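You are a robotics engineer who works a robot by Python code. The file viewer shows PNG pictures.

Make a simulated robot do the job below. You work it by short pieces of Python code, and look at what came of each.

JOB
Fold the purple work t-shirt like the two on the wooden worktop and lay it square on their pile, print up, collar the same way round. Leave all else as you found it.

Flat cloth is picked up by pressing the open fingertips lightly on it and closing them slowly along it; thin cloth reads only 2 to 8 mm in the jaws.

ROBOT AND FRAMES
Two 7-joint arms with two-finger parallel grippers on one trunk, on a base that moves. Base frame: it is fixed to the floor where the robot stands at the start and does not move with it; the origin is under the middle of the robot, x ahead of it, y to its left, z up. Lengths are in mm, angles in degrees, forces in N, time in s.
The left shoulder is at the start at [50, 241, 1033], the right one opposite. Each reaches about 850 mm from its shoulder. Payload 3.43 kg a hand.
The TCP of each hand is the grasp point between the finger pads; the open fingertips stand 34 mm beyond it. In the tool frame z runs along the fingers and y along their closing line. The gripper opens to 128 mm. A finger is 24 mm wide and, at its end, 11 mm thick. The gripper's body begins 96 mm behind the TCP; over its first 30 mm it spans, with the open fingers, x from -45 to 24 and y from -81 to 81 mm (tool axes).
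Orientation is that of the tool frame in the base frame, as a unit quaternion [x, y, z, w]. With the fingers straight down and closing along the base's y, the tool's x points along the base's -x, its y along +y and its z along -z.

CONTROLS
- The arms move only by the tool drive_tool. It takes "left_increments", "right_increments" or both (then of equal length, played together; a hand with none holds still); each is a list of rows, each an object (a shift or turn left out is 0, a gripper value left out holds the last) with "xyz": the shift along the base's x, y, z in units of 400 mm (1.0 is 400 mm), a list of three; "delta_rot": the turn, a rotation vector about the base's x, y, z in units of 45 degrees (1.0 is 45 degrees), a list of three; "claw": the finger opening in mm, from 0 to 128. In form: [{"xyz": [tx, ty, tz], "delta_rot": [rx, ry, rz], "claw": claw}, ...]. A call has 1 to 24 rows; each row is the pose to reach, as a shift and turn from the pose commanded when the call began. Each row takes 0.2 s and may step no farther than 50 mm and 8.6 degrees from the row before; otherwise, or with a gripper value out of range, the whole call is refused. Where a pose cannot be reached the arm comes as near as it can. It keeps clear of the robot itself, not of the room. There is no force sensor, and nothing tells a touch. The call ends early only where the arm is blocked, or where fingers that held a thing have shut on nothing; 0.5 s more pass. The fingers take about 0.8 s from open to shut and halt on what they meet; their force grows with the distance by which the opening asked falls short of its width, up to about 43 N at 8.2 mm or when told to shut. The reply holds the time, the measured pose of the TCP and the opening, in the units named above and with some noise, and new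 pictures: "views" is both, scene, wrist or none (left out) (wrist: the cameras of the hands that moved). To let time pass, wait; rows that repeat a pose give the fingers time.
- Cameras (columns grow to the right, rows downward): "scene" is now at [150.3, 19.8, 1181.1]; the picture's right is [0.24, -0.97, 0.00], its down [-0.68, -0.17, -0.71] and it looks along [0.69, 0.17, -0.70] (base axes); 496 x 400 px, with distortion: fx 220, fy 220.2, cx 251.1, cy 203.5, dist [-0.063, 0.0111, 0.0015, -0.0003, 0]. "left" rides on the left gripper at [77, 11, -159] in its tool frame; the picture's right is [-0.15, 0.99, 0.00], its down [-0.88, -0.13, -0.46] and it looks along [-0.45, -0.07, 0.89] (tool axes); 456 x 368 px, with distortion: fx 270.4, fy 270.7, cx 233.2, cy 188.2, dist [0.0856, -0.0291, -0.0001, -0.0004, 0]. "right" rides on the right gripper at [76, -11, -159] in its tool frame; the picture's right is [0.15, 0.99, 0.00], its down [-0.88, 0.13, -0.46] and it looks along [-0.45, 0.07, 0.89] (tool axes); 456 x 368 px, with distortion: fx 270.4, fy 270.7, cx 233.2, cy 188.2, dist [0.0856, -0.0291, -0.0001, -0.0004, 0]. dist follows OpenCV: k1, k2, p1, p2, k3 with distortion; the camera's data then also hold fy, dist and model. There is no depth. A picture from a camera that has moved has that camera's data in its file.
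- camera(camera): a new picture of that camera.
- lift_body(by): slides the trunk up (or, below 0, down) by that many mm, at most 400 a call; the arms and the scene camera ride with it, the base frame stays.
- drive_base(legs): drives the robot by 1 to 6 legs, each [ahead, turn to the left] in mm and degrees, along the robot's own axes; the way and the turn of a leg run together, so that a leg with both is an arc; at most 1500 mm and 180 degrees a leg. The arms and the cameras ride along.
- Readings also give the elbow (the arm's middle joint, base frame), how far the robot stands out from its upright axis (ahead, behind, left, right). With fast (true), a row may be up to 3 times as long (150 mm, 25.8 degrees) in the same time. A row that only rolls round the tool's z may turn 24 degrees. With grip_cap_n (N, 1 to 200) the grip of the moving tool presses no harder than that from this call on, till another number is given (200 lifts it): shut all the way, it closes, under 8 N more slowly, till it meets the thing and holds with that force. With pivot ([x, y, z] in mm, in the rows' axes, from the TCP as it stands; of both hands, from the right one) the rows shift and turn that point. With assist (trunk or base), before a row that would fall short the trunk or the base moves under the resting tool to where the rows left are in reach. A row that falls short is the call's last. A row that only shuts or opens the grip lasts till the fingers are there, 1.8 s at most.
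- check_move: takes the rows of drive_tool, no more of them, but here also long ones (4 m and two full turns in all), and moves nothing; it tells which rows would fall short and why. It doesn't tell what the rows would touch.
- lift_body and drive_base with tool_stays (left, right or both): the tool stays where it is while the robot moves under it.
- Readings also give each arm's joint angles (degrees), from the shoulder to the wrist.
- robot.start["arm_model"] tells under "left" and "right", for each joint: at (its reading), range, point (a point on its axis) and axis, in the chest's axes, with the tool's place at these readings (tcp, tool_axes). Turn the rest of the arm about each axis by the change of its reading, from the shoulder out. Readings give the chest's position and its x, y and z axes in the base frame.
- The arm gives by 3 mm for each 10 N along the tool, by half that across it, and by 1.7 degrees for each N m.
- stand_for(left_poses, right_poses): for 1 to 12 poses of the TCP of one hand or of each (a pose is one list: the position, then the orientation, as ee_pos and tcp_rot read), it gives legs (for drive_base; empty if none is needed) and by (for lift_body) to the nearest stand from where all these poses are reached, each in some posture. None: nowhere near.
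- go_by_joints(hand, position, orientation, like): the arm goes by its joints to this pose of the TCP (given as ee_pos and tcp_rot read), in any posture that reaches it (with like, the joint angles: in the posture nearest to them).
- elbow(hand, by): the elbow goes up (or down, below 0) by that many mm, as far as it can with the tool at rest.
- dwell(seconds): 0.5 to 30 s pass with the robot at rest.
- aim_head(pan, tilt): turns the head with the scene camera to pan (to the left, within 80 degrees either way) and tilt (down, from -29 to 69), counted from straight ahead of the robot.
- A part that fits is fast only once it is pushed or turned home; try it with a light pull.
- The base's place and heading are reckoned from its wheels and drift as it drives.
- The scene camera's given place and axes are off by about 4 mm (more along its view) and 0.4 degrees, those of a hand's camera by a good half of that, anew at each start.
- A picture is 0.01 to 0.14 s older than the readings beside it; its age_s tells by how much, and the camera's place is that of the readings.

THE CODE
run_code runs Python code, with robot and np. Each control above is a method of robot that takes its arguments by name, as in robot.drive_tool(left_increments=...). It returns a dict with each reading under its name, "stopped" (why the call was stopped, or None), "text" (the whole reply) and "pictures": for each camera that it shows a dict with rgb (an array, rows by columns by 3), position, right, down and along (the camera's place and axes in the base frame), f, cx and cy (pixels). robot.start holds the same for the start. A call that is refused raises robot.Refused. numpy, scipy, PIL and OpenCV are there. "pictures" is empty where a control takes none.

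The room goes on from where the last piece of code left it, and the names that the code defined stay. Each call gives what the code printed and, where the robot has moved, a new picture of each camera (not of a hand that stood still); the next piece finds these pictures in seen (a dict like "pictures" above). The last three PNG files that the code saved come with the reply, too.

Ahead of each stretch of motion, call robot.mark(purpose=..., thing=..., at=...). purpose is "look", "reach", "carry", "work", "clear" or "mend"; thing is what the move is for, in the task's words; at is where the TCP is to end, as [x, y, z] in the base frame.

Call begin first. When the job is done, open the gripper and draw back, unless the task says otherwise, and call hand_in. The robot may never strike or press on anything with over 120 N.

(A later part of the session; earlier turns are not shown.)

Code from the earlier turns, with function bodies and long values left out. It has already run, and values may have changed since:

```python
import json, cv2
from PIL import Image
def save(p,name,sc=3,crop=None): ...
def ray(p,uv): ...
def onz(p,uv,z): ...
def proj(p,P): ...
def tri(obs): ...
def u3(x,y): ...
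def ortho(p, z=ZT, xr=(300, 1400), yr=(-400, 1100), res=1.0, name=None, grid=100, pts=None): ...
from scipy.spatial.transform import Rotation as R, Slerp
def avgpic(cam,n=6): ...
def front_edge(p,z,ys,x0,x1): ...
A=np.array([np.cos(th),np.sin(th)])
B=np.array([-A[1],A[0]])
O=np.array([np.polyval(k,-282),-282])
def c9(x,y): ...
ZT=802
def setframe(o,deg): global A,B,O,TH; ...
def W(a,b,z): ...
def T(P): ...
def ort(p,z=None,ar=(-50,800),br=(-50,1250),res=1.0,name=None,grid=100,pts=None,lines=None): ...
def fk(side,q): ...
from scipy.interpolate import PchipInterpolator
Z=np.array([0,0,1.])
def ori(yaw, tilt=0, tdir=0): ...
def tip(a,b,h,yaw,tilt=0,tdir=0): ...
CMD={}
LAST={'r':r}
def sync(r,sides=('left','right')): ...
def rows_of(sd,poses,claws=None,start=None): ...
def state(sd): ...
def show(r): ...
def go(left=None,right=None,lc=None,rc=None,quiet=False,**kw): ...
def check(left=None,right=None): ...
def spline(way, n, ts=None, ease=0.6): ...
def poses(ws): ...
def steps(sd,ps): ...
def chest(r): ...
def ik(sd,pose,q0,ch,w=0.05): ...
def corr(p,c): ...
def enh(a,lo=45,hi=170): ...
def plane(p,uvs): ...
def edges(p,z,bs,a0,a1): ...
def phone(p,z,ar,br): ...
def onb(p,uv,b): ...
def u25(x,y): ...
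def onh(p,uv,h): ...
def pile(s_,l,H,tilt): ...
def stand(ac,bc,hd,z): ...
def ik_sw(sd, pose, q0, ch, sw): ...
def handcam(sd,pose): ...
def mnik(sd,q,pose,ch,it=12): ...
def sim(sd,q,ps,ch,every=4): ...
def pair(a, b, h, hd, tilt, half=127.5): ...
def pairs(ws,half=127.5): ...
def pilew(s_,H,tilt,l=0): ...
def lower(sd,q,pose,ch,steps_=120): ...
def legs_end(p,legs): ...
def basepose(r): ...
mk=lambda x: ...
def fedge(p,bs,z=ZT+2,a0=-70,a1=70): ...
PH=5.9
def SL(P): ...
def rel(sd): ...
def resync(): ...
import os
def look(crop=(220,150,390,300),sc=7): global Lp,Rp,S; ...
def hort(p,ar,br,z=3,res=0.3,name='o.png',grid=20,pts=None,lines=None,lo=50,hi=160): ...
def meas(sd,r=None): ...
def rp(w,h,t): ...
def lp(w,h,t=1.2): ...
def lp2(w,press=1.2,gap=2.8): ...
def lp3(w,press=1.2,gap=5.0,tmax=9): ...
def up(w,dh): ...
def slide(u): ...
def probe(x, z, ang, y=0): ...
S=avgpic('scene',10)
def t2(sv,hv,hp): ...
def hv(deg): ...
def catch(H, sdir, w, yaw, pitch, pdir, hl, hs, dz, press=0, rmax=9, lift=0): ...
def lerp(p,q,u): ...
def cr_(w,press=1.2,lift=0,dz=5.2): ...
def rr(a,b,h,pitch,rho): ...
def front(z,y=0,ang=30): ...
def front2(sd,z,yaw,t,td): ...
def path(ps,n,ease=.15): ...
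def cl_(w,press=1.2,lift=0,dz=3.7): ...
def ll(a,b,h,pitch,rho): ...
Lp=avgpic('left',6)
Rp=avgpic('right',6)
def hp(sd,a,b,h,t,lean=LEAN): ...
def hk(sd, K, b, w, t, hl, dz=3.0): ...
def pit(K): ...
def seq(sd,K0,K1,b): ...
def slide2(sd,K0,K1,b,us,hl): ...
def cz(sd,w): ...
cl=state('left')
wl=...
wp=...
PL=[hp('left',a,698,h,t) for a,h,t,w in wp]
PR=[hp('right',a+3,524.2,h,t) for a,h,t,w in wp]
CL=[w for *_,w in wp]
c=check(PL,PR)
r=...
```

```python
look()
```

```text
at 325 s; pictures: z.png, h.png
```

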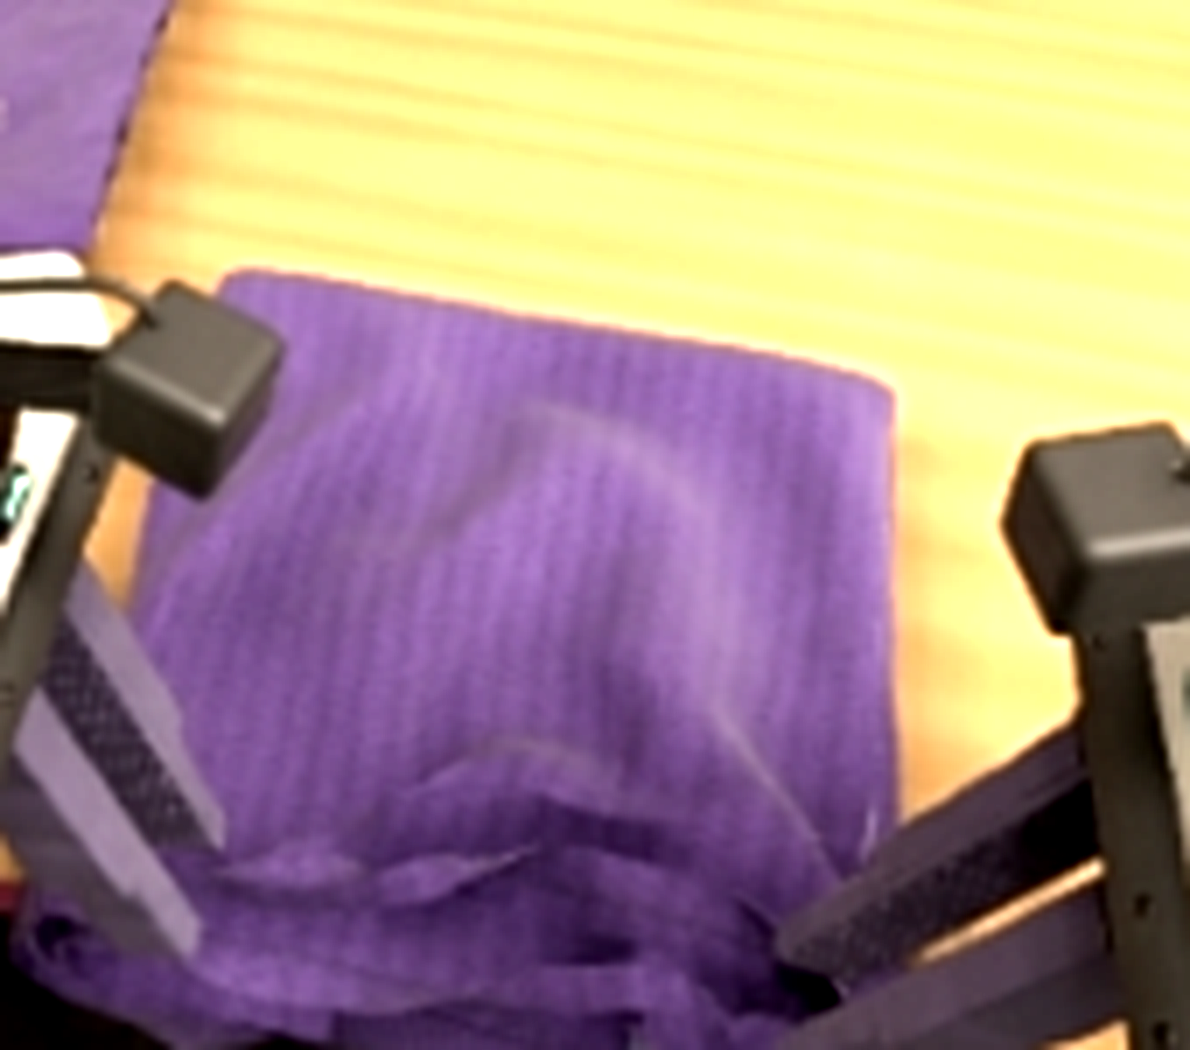

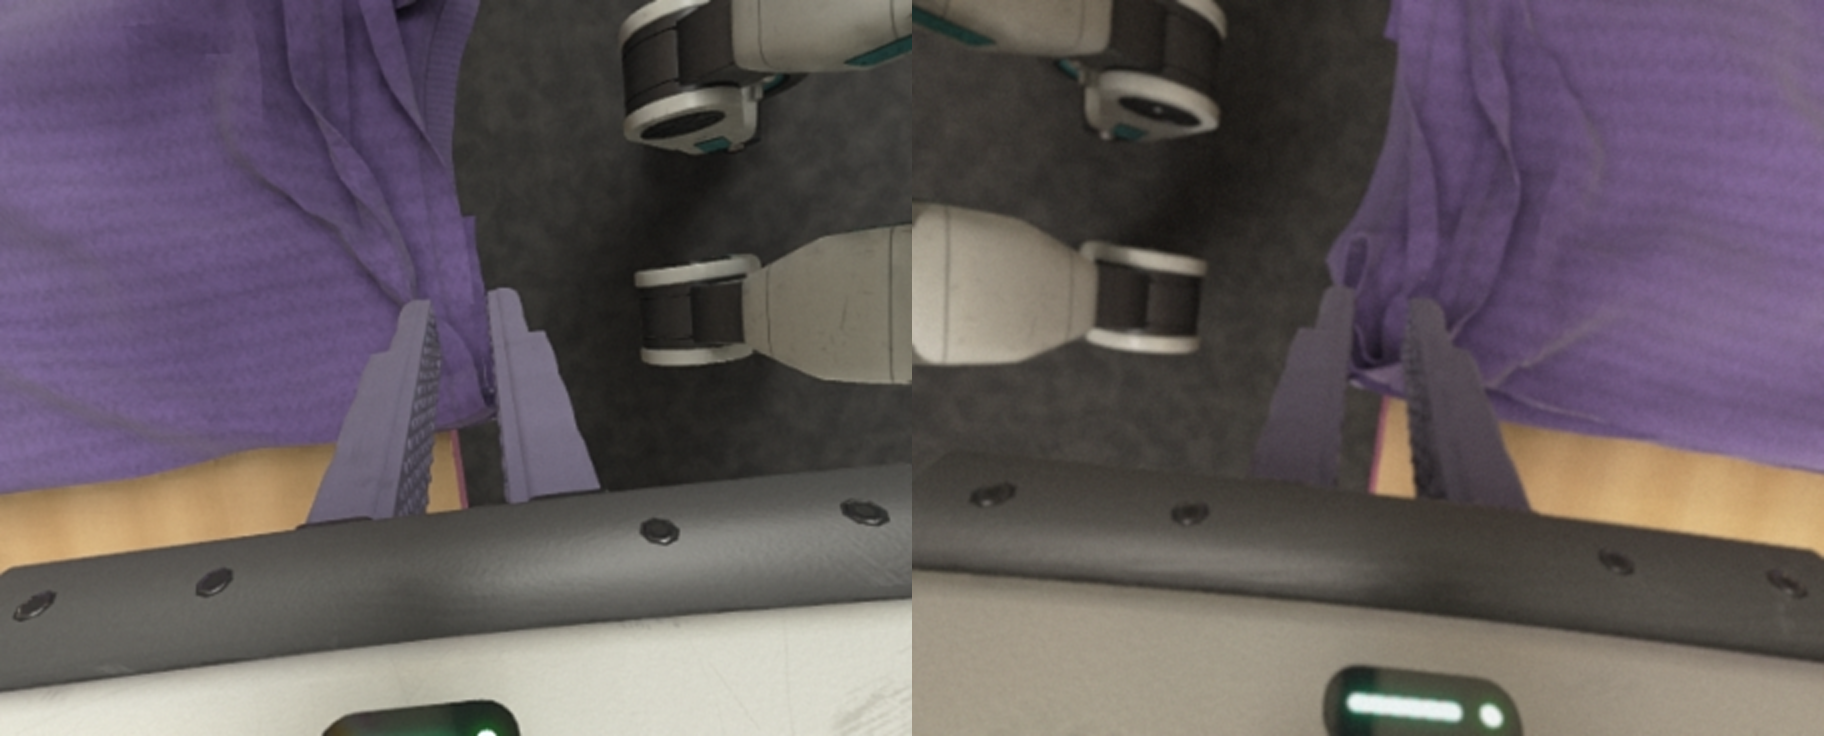

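```python
Image.fromarray(cv2.resize(S['rgb'],None,fx=2.5,fy=2.5,interpolation=cv2.INTER_CUBIC)).save('s.png')
hort(Lp,(-80,200),(430,800),z=16,res=0.35,name='o1.png')
hort(Rp,(-80,200),(430,800),z=16,res=0.35,name='o2.png')
```

```text
at 325 s; pictures: s.png, o1.png, o2.png
```

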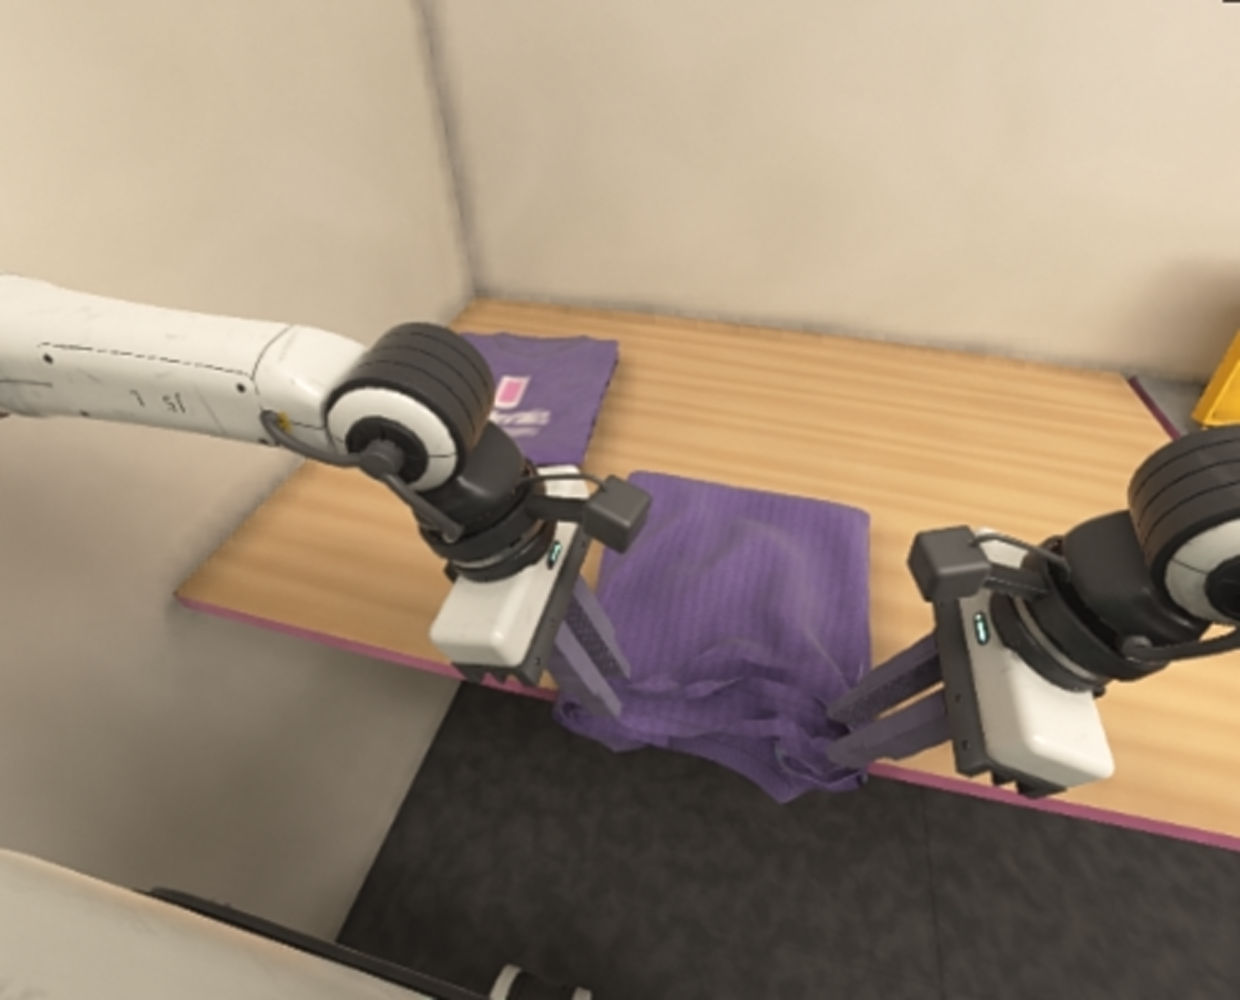

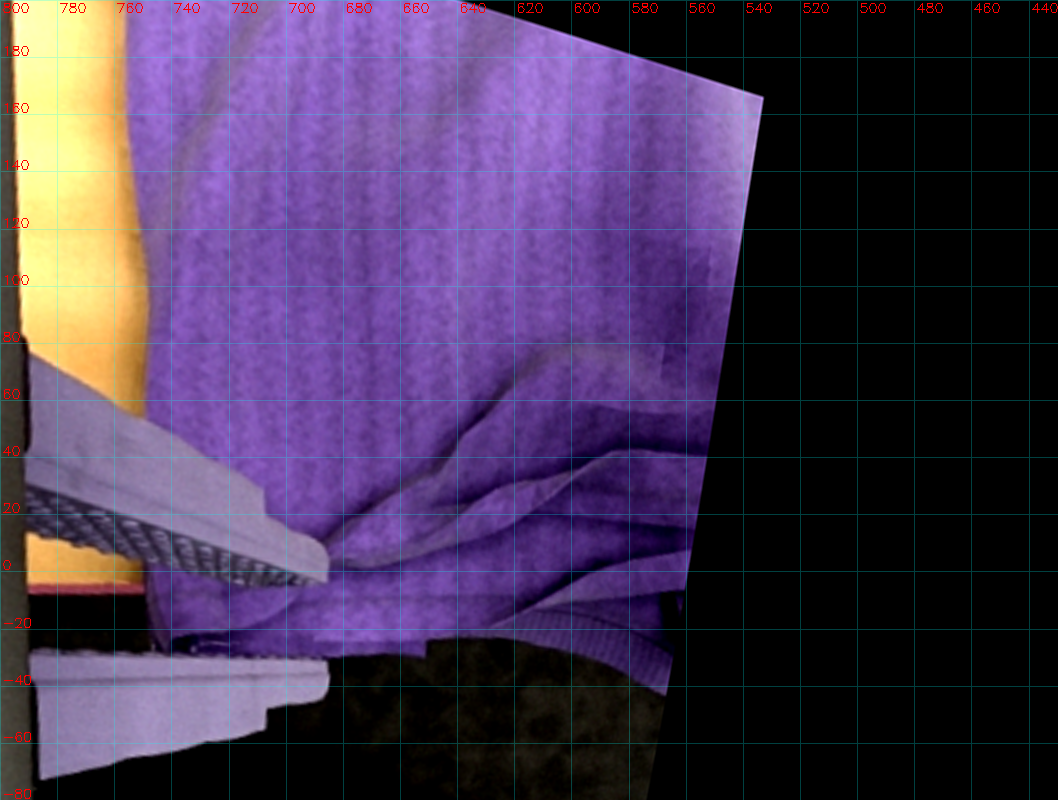

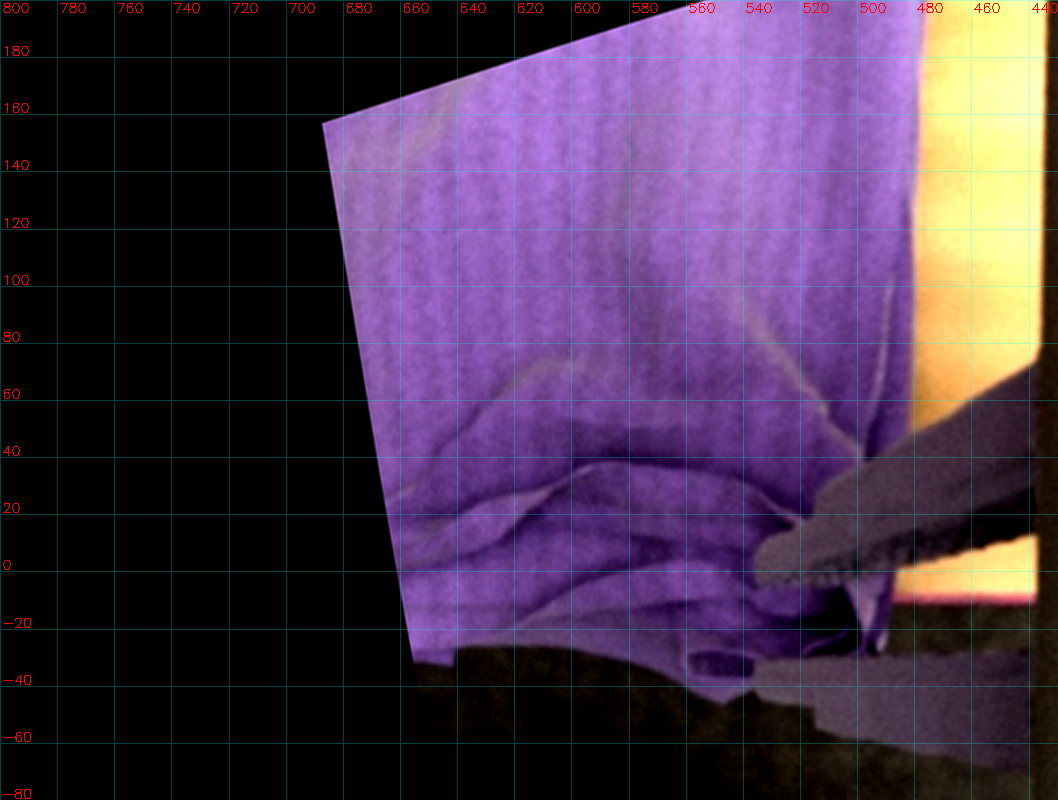

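```python
Lp=avgpic('left',8);Rp=avgpic('right',8);S=avgpic('scene',8)
def samp(p,ar,br,h,res=1.0):
    aa=np.arange(ar[1],ar[0],-res);bb=np.arange(br[1],br[0],-res)
    AA,BB=np.meshgrid(aa,bb,indexing='ij')
    P=O+AA[...,None]*A+BB[...,None]*B+np.array([0,0,ZT+h])
    uv=proj(p,P.reshape(-1,3)).reshape(AA.shape+(2,)).astype(np.float32)
    g=p['rgb'].astype(np.float32).mean(2)
    im=cv2.remap(g,uv[...,0],uv[...,1],cv2.INTER_CUBIC,borderMode=cv2.BORDER_CONSTANT,borderValue=np.nan)
    return im,aa,bb
def sweep(p,q,ar,br,hs,res=1.0,sig=7):
    sc=[]
    for h in hs:
        i1,aa,bb=samp(p,ar,br,h,res);i2,_,_=samp(q,ar,br,h,res)
        m=np.isfinite(i1)&np.isfinite(i2);i1=np.where(m,i1,np.nanmean(i1));i2=np.where(m,i2,np.nanmean(i2))
        G=lambda x,s:cv2.GaussianBlur(x.astype(np.float32),(0,0),s)
        i1=G(i1,.7)-G(i1,5);i2=G(i2,.7)-G(i2,5)
        n=G(i1*i2,sig)/np.sqrt(G(i1*i1,sig)*G(i2*i2,sig)+1e-6);n[~m]=-1;sc.append(n)
    sc=np.array(sc);return np.array(hs)[sc.argmax(0)],sc.max(0),aa,bb
H_,C_,aa,bb=sweep(Lp,Rp,(-40,180),(540,690),np.arange(2,50,1.0))
print('     ',' '.join(f'{int(b):6d}' for b in bb[5::12]))
for i in range(5,len(aa),10):
    print(f'{int(aa[i]):5d}',' '.join(f'{int(H_[i,j]):3d}/{int(max(0,C_[i,j])*10):1d} ' for j in range(5,len(bb),12)))
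Image.fromarray(enh(cv2.resize(Rp['rgb'][0:260,160:340],None,fx=5,fy=5,interpolation=cv2.INTER_CUBIC),30,150)).save('r.png')
Image.fromarray(enh(cv2.resize(S['rgb'][245:330,215:360],None,fx=9,fy=9,interpolation=cv2.INTER_CUBIC),30,150)).save('z.png')
```

```text
         685    673    661    649    637    625    613    601    589    577    565    553    541
  175   2/0    2/0    4/8    8/8   13/7   17/8   20/9   24/9   23/9   19/8   16/8    9/9    8/9 
  165   7/7   11/7   15/8   19/8   23/7   27/9   27/9   24/8   23/8   24/8   25/9   22/8   18/8 
  155  16/9   18/9   19/8   23/6   33/7   32/8   41/9   44/9   43/9   39/7   29/8   29/9   27/9 
  145  14/9   31/8   35/8   39/7   43/7   47/9   47/8   42/8   42/7   44/8   45/9   41/9   23/7 
  135   5/7   37/9   39/8    8/6   49/6   49/7   42/6   41/7   42/6   44/6   47/9   45/9   20/4 
  125   5/8    6/6   41/7    8/6   30/5   47/4   19/5   19/6   41/5   44/5   49/9   33/9   17/4 
  115   3/8    7/7   43/6   29/6   47/5   20/4   18/6   39/5   40/4   45/3   49/9   35/9    3/2 
  105   2/0    6/7   45/6   29/5   47/4   18/5   38/6   38/6   22/4   48/2   49/8   36/9    2/3 
   95   2/0    6/7   47/7   47/5   46/2   17/6   17/6   38/6   40/5   45/3   49/7   33/5    2/2 
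   85   2/0    5/7   45/7   48/5    2/3   17/6   17/6   38/6   39/6   44/4   47/5   16/1    3/2 
   75   2/0    2/6   42/6   46/5   20/5   18/7   19/5    4/4   39/4   38/4   33/5   14/6    2/0 
   65   2/0    2/6   23/5   45/5   19/7   19/7   22/4   26/3   25/4   26/4   47/6   13/6    2/0 
   55   2/0    2/5   20/6   20/6   20/8   20/7   23/4   28/2   45/2   44/4   45/7   13/5    2/0 
   45   2/0    2/3   19/6   20/7   20/7   21/5   18/2   15/5   47/3   48/5   42/5   15/3    2/0 
   35   2/0    2/0   18/5   19/5    4/5    3/5    8/2   16/5   14/2   49/5   38/5   12/1    2/0 
   25   2/0    2/0   18/2   16/3   12/7   11/6   15/4   18/3   49/1   49/5   35/4    8/3    2/0 
   15   2/0    2/0    5/1   14/3   11/5   11/6   15/6    9/3    2/3   49/6   31/5    5/4    2/0 
    5   2/0    2/0    6/6    7/5    4/5    7/7    7/7    6/8    2/7    2/5   27/4    2/0    2/0 
   -5   2/0    2/0    7/6    8/4    7/4    6/6    8/8    7/7    2/7    2/4   19/5    2/0    2/0 
  -15   2/0    2/0    7/6    9/2   29/2    7/4    7/7    6/6    2/6   28/4   19/7    2/0    2/0 
  -25   2/0    2/0    3/6    2/2   33/1   33/4   10/7    5/8    2/8    2/6   14/7    2/0    2/0 
  -35   2/0    2/0    2/0   26/5   48/4   32/5   13/7    6/9    2/8    2/6   10/4    2/0    2/0
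at 325 s; pictures: r.png, z.png
```

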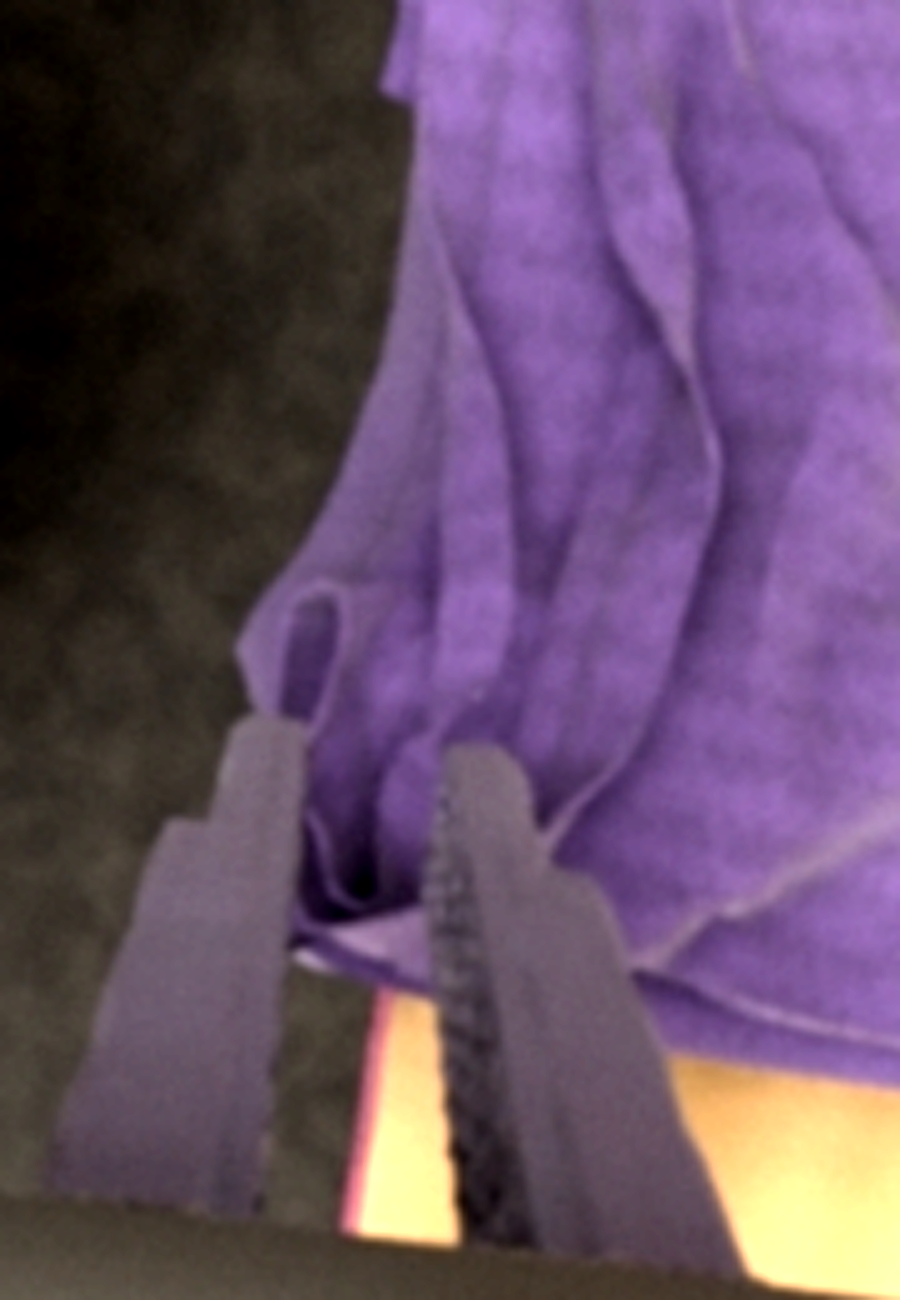

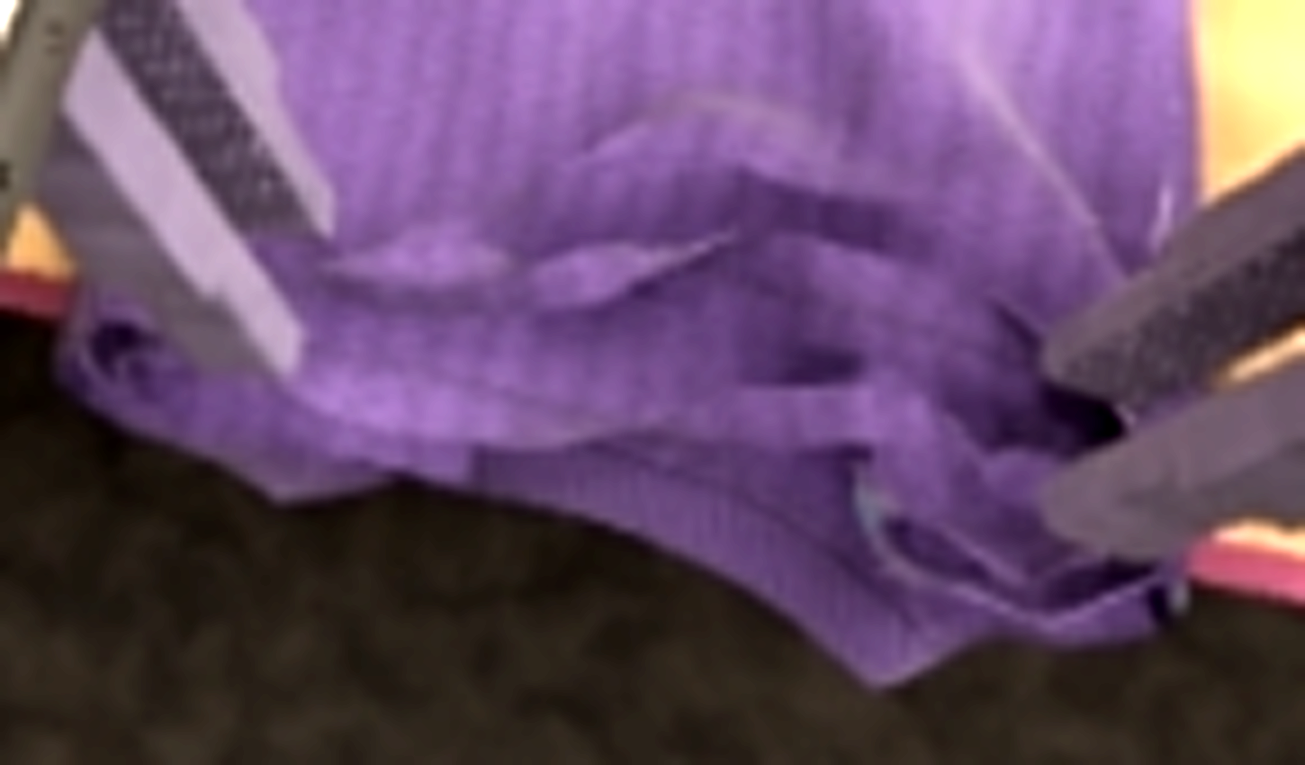

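```python
for uv in [(260,200),(257,190),(365,216),(367,230)]:
    print(uv,[np.round(onh(S,uv,h),0) for h in (275,295)])
def timed(way,n):
    way=np.array(way,float);f=PchipInterpolator(way[:,0],way[:,1:],axis=0);return f(np.arange(1,n+1))
l0=state('left');r0=state('right')
wl=timed([[0,*l0,3,18],[4,80,604,54,0,24],[6,100,581,27,0,25],[7,90,579,21.5,0,25],[9,52,578,18,0,25],[11,12,578,14.5,0,25],[13,-28,580,12.5,0,25],[15,-36,612,45,0,24],[20,38,708,52,0,18]],20)
wr=timed([[0,*r0,3,18],[5,85,492,60,0,20],[8,102,505,42,0,22],[10,84,521,21.5,0,22],[12,46,523,19,0,22],[14,8,522,17,0,22],[16,-28,520,15.5,0,22],[17,-33,518,32,0,21],[18,-10,518,50,0,20],[20,38,522,52,0,18]],20)
pl=[hp('left',*w) for w in wl];pr=[hp('right',*w) for w in wr]
print(steps('left',pl),steps('right',pr))
# clearance between the two hands (camera box + body as point clouds)
def handpts(sd,p):
    y=11 if sd=='left' else -11
    g=np.array([[x,y+dy,z] for x in np.linspace(55,108,6) for dy in np.linspace(-24,24,5) for z in np.linspace(-200,-148,6)]+[[x,dy,z] for x in (-45,-10,24) for dy in np.linspace(-81,81,9) for z in np.linspace(-170,-96,5)]+[[x,dy,z] for x in (-12,12) for dy in (-20,0,20) for z in np.linspace(-96,34,8)])
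    return p[0]+p[1].apply(g)
from scipy.spatial.distance import cdist
def gap(pl,pr): return np.array([cdist(handpts('left',a),handpts('right',b)).min() for a,b in zip(pl,pr)]).round()
print(gap([CMD['left']],[CMD['right']]),gap(pl,pr))
c=check(pl,pr)
```

```text
(260, 200) [array([-22., 672., 275.]), array([-43., 668., 295.])]
(257, 190) [array([ -5., 680., 275.]), array([-27., 675., 295.])]
(365, 216) [array([-20., 545., 275.]), array([-41., 555., 295.])]
(367, 230) [array([-42., 546., 275.]), array([-61., 555., 295.])]
(np.float64(45.41541094254936), np.float64(2.337901583453997)) (np.float64(32.54827943765213), np.float64(1.0000000000000062))
[81.] [71. 62. 54. 46. 40. 38. 35. 28. 16.  7.  8. 11.  9. 21. 43. 59. 66. 74.
 84. 93.]
every row is in reach
at 325 s; pictures: scene
```

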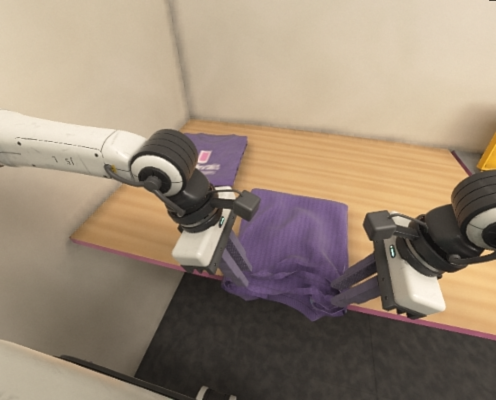

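```python
wr=timed([[0,*r0,3,18],[6,85,492,60,0,20],[9,102,505,42,0,22],[11,84,521,21.5,0,22],[13,46,523,19,0,22],[15,8,522,17,0,22],[17,-28,520,15.5,0,22],[18,-33,518,32,0,21],[19,-10,518,50,0,20],[21,38,522,52,0,18]],21)
wl=timed([[0,*l0,3,18],[4,80,604,54,0,24],[6,100,582,27,0,25],[7,90,580,21.5,0,25],[9,52,579,18,0,25],[11,12,579,14.5,0,25],[13,-28,581,12.5,0,25],[15,-36,612,45,0,24],[21,38,708,52,0,18]],21)
pl=[hp('left',*w) for w in wl];pr=[hp('right',*w) for w in wr]
print(steps('left',pl),steps('right',pr),gap(pl,pr))
robot.mark(purpose='work',thing='hem of the purple t-shirt (smooth it flat)',at=pl[12][0].tolist())
r=go(pl,pr,lc=[0]*21,rc=[0]*21)
look(crop=(215,170,390,335))
hort(Lp,(-80,200),(430,800),z=16,res=0.35,name='o1.png')
hort(Rp,(-80,200),(430,800),z=16,res=0.35,name='o2.png')
Image.fromarray(enh(cv2.resize(S['rgb'][170:335,205:385],None,fx=7,fy=7,interpolation=cv2.INTER_CUBIC),30,150)).save('z.png')
```

```text
(np.float64(45.58884104340637), np.float64(2.337901583453997)) (np.float64(29.33996343910134), np.float64(1.0000000000000062)) [70. 59. 50. 43. 39. 40. 40. 36. 29. 23. 25. 31. 27. 23. 42. 56. 70. 75.
 81. 88. 93.]
t 329.4 stopped None chest z 1121.6
left tip [ 38.3 708.6  52. ] cmd [ 38. 708.  52.] rot err 0.2 grip 0.0 q [98.4, 45.0, -102.0, 114.5, -80.2, 65.5, -23.1] elbow [ -86. 1062. 1151.]
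right tip [ 38.9 521.5  51.4] cmd [ 38. 522.  52.] rot err 0.2 grip 0.0 q [100.1, 44.6, -104.2, 114.0, -78.9, 63.9, -24.4] elbow [ -91.  171. 1158.]
at 329 s; pictures: scene, right, left, o1.png, o2.png, z.png
```

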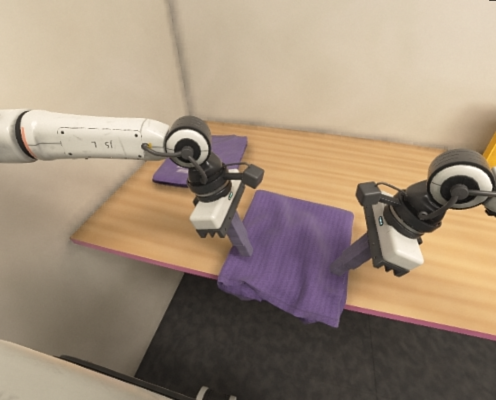

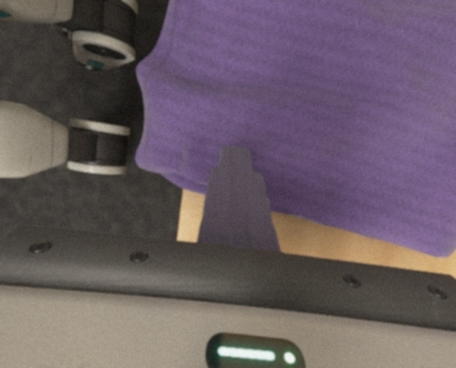

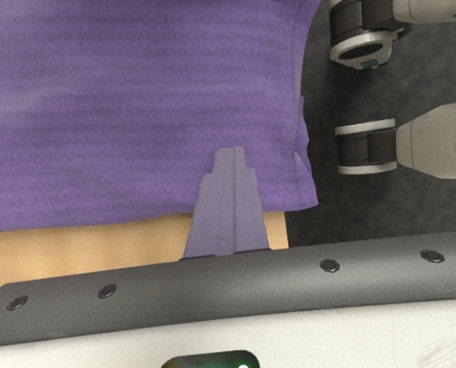

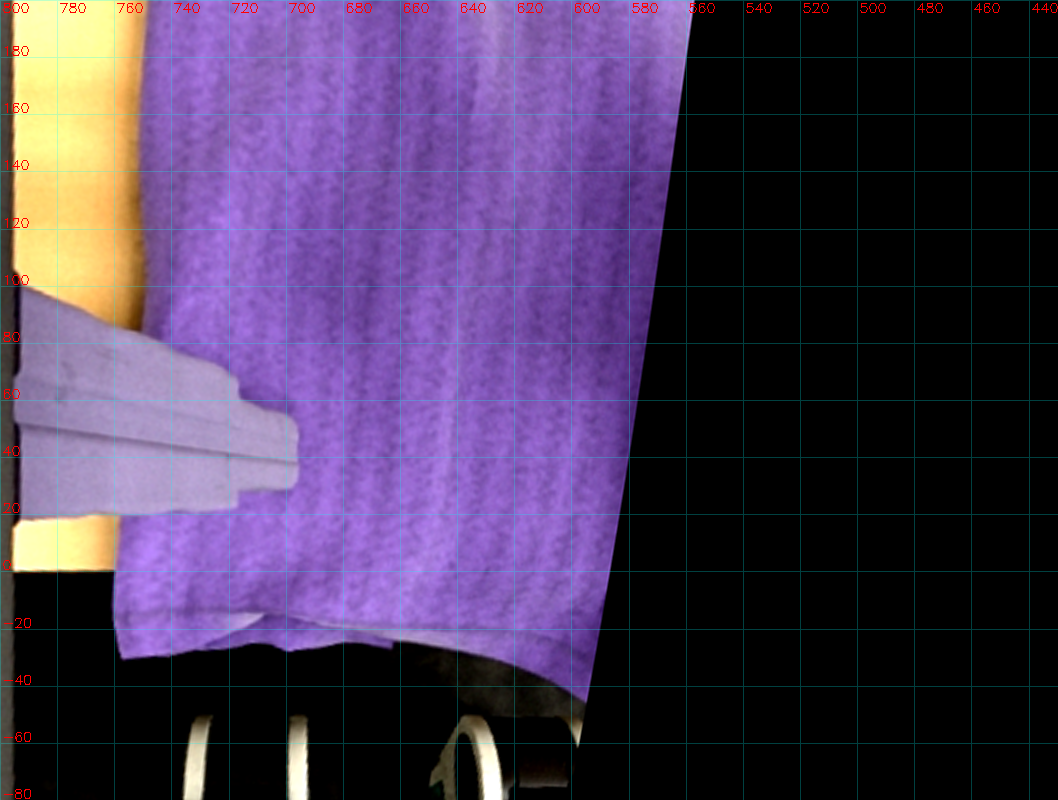

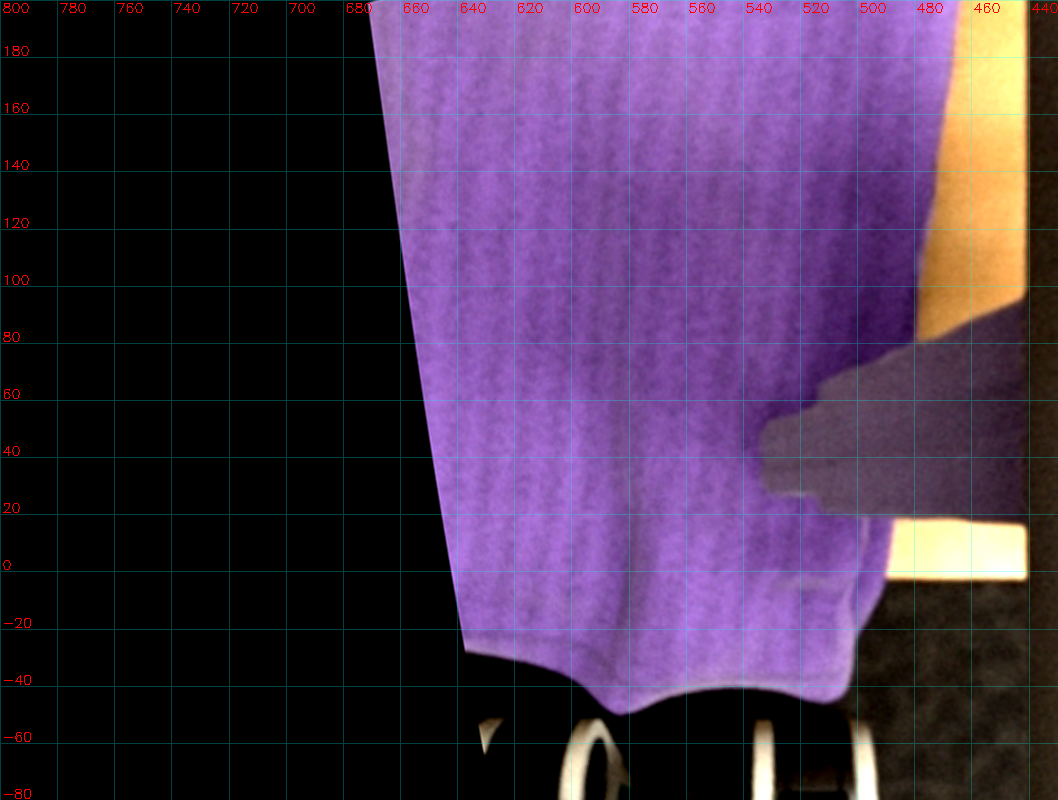

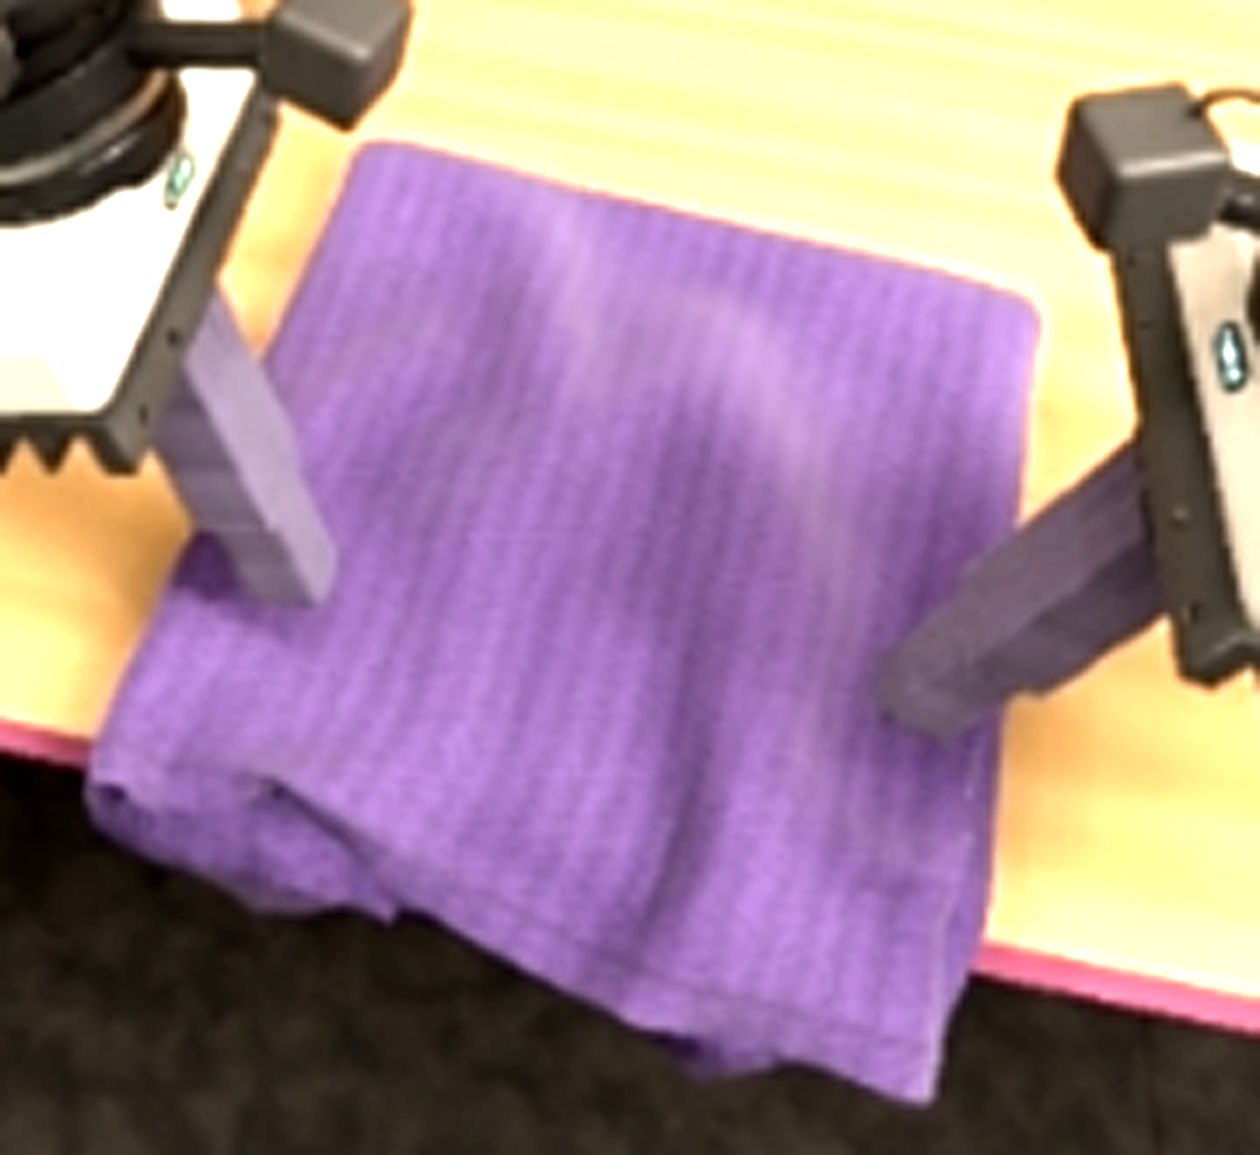

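```python
hort(S,(-100,360),(400,830),z=10,res=0.42,name='o.png',lo=40,hi=170)
Image.fromarray(enh(cv2.resize(Rp['rgb'][20:230,110:260],None,fx=6,fy=6,interpolation=cv2.INTER_CUBIC),30,150)).save('r.png')
Image.fromarray(enh(cv2.resize(Lp['rgb'][20:240,220:350],None,fx=6,fy=6,interpolation=cv2.INTER_CUBIC),40,170)).save('l.png')
```

```text
at 329 s; pictures: o.png, r.png, l.png
```

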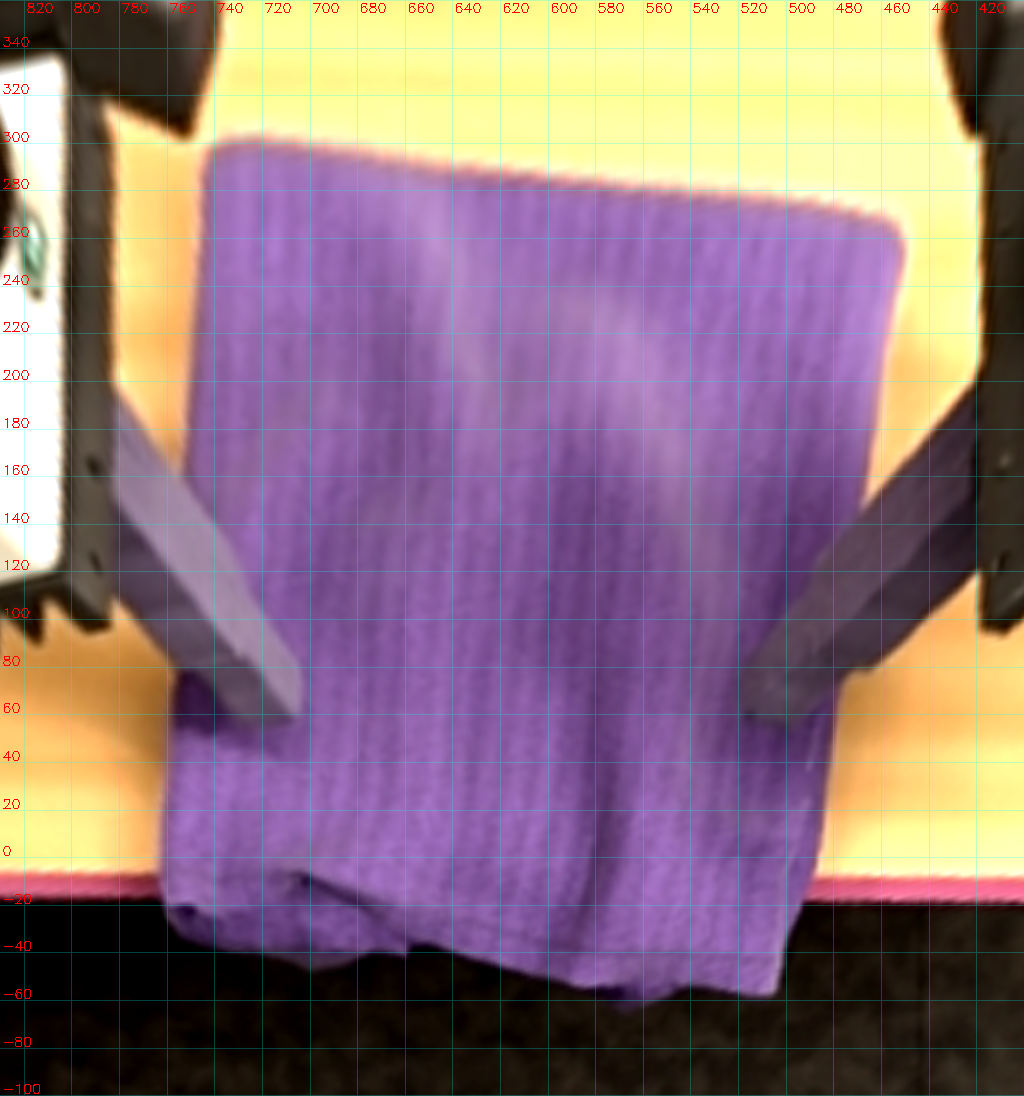

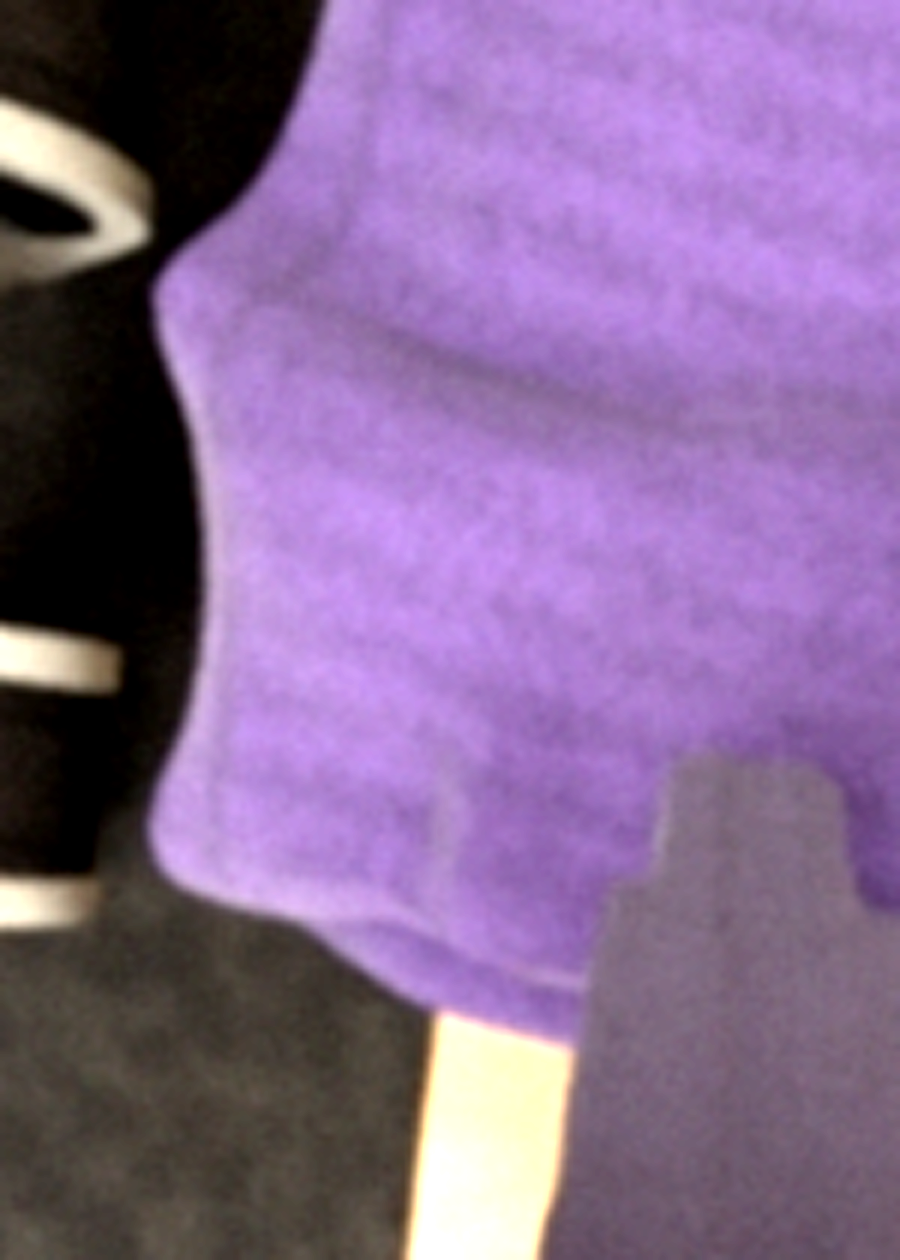

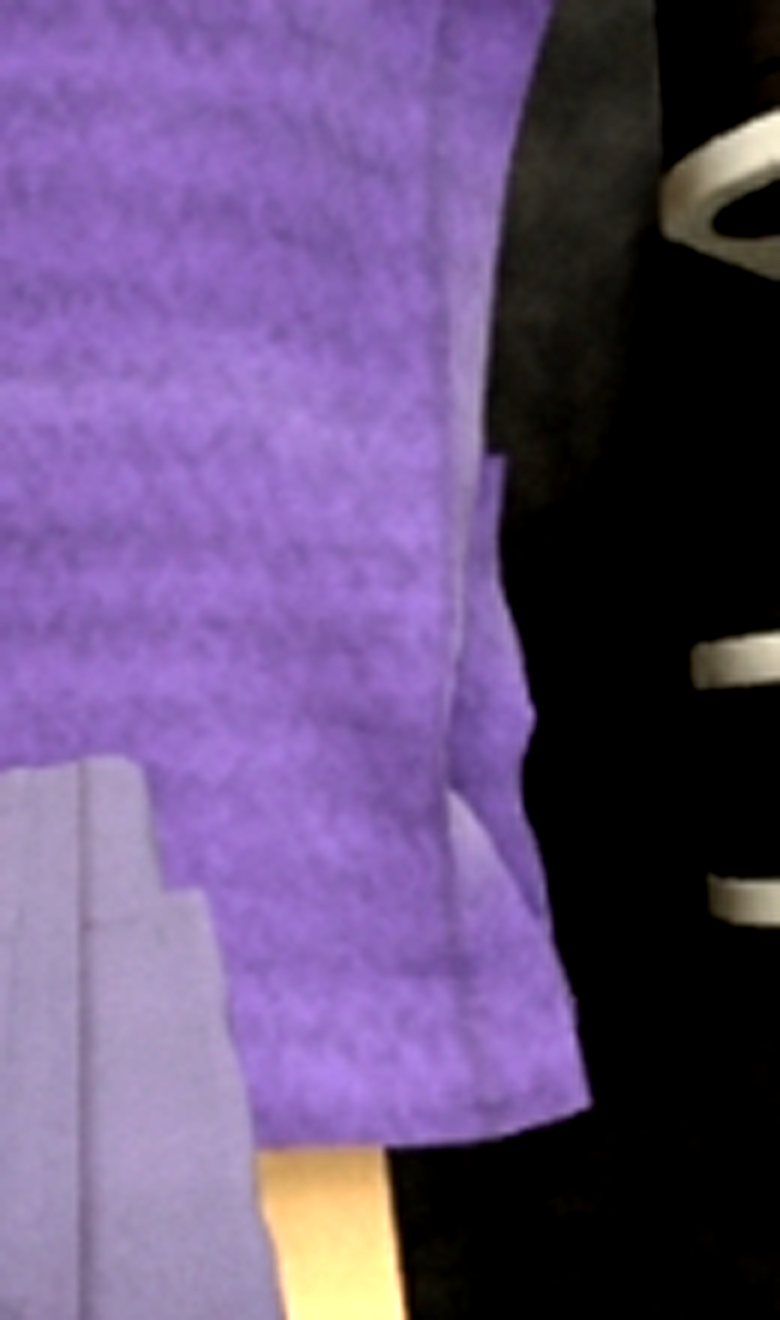

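```python
def hq(sd,a,b,h,t,lean,hd=0):
    # cameras inward; pitch t about the packet's cross axis; toe-in by lean; packet axis at heading hd
    yaw=270 if sd=='left' else 90
    o=R.from_rotvec(Z*np.radians(hd))*R.from_rotvec(np.cross(A,Z)*np.radians(t))*ori(yaw,lean,yaw)
    return (W(a,b,ZT+h)-34*o.apply([0,0,1]),o)
print('fingers at pitch 90',T(O+hq('left',0,0,0,90,0)[1].apply([0,0,1])))
def ph(sd,s_,H,t,lean,half=100):
    w=pile(s_,half if sd=='left' else -half,H,0);return hq(sd,w[0],w[1],w[2],t,lean,PH)
q0=np.array(LAST['r']['left_joint angles'])
for st in [(-125,740,8,1229),(-125,740,8,1130),(-220,740,8,1229)]:
    ch=stand(*st);print('stand',st)
    for (s_,H,t) in [(10,300,0),(10,300,20),(10,300,40),(100,230,0),(100,230,20),(200,130,10),(290,20,15)]:
        out=[]
        for sw in (-80,-60,-40,-20,0,20,40,60,80):
            q,er,e=ik_sw('left',ph('left',s_,H,t,0),q0,ch,sw)
            out.append(f'{sw}:{e[1]:.0f}' if er<2 else f'{sw}:--')
        print('  ',(s_,H,t),' '.join(out))
```

```text
fingers at pitch 90 [[ 1. -0. -0.]]
stand (-125, 740, 8, 1229)
   (10, 300, 0) -80:-- -60:-- -40:-- -20:-- 0:1244 20:1224 40:1180 60:-- 80:--
   (10, 300, 20) -80:-- -60:-- -40:-- -20:1265 0:1271 20:1246 40:-- 60:-- 80:--
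   (10, 300, 40) -80:-- -60:-- -40:-- -20:-- 0:-- 20:-- 40:-- 60:-- 80:--
   (100, 230, 0) -80:-- -60:-- -40:-- -20:1208 0:1217 20:1203 40:1167 60:-- 80:--
   (100, 230, 20) -80:-- -60:-- -40:-- -20:1246 0:1257 20:1239 40:-- 60:-- 80:--
   (200, 130, 10) -80:-- -60:1110 -40:1154 -20:1182 0:1192 20:1182 40:1154 60:-- 80:--
   (290, 20, 15) -80:-- -60:1068 -40:1090 -20:1104 0:1110 20:1106 40:1093 60:-- 80:--
stand (-125, 740, 8, 1130)
   (10, 300, 0) -80:-- -60:-- -40:-- -20:-- 0:1218 20:1198 40:1157 60:-- 80:--
   (10, 300, 20) -80:-- -60:-- -40:-- -20:-- 0:1250 20:1224 40:-- 60:-- 80:--
   (10, 300, 40) -80:-- -60:-- -40:-- -20:1274 0:1273 20:-- 40:-- 60:-- 80:--
   (100, 230, 0) -80:-- -60:-- -40:-- -20:-- 0:1196 20:1181 40:1148 60:-- 80:--
   (100, 230, 20) -80:-- -60:-- -40:-- -20:1235 0:1242 20:1222 40:1178 60:-- 80:--
   (200, 130, 10) -80:-- -60:-- -40:1151 -20:1177 0:1184 20:1173 40:1144 60:-- 80:--
   (290, 20, 15) -80:-- -60:1079 -40:1104 -20:1121 0:1127 20:1121 40:1105 60:-- 80:--
stand (-220, 740, 8, 1229)
   (10, 300, 0) -80:-- -60:-- -40:-- -20:-- 0:1197 20:1183 40:1150 60:-- 80:--
   (10, 300, 20) -80:-- -60:-- -40:-- -20:1233 0:1242 20:1224 40:1180 60:-- 80:--
   (10, 300, 40) -80:-- -60:-- -40:1221 -20:1261 0:1271 20:1250 40:-- 60:-- 80:--
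   (100, 230, 0) -80:-- -60:-- -40:-- -20:1136 0:1142 20:1134 40:1113 60:-- 80:--
   (100, 230, 20) -80:-- -60:-- -40:1172 -20:1204 0:1214 20:1200 40:1165 60:-- 80:--
   (200, 130, 10) -80:-- -60:1046 -40:1056 -20:1063 0:1065 20:1063 40:1056 60:-- 80:--
   (290, 20, 15) -80:-- -60:-- -40:-- -20:-- 0:-- 20:-- 40:-- 60:-- 80:--
at 329 s; pictures: none, as the robot has not moved
```

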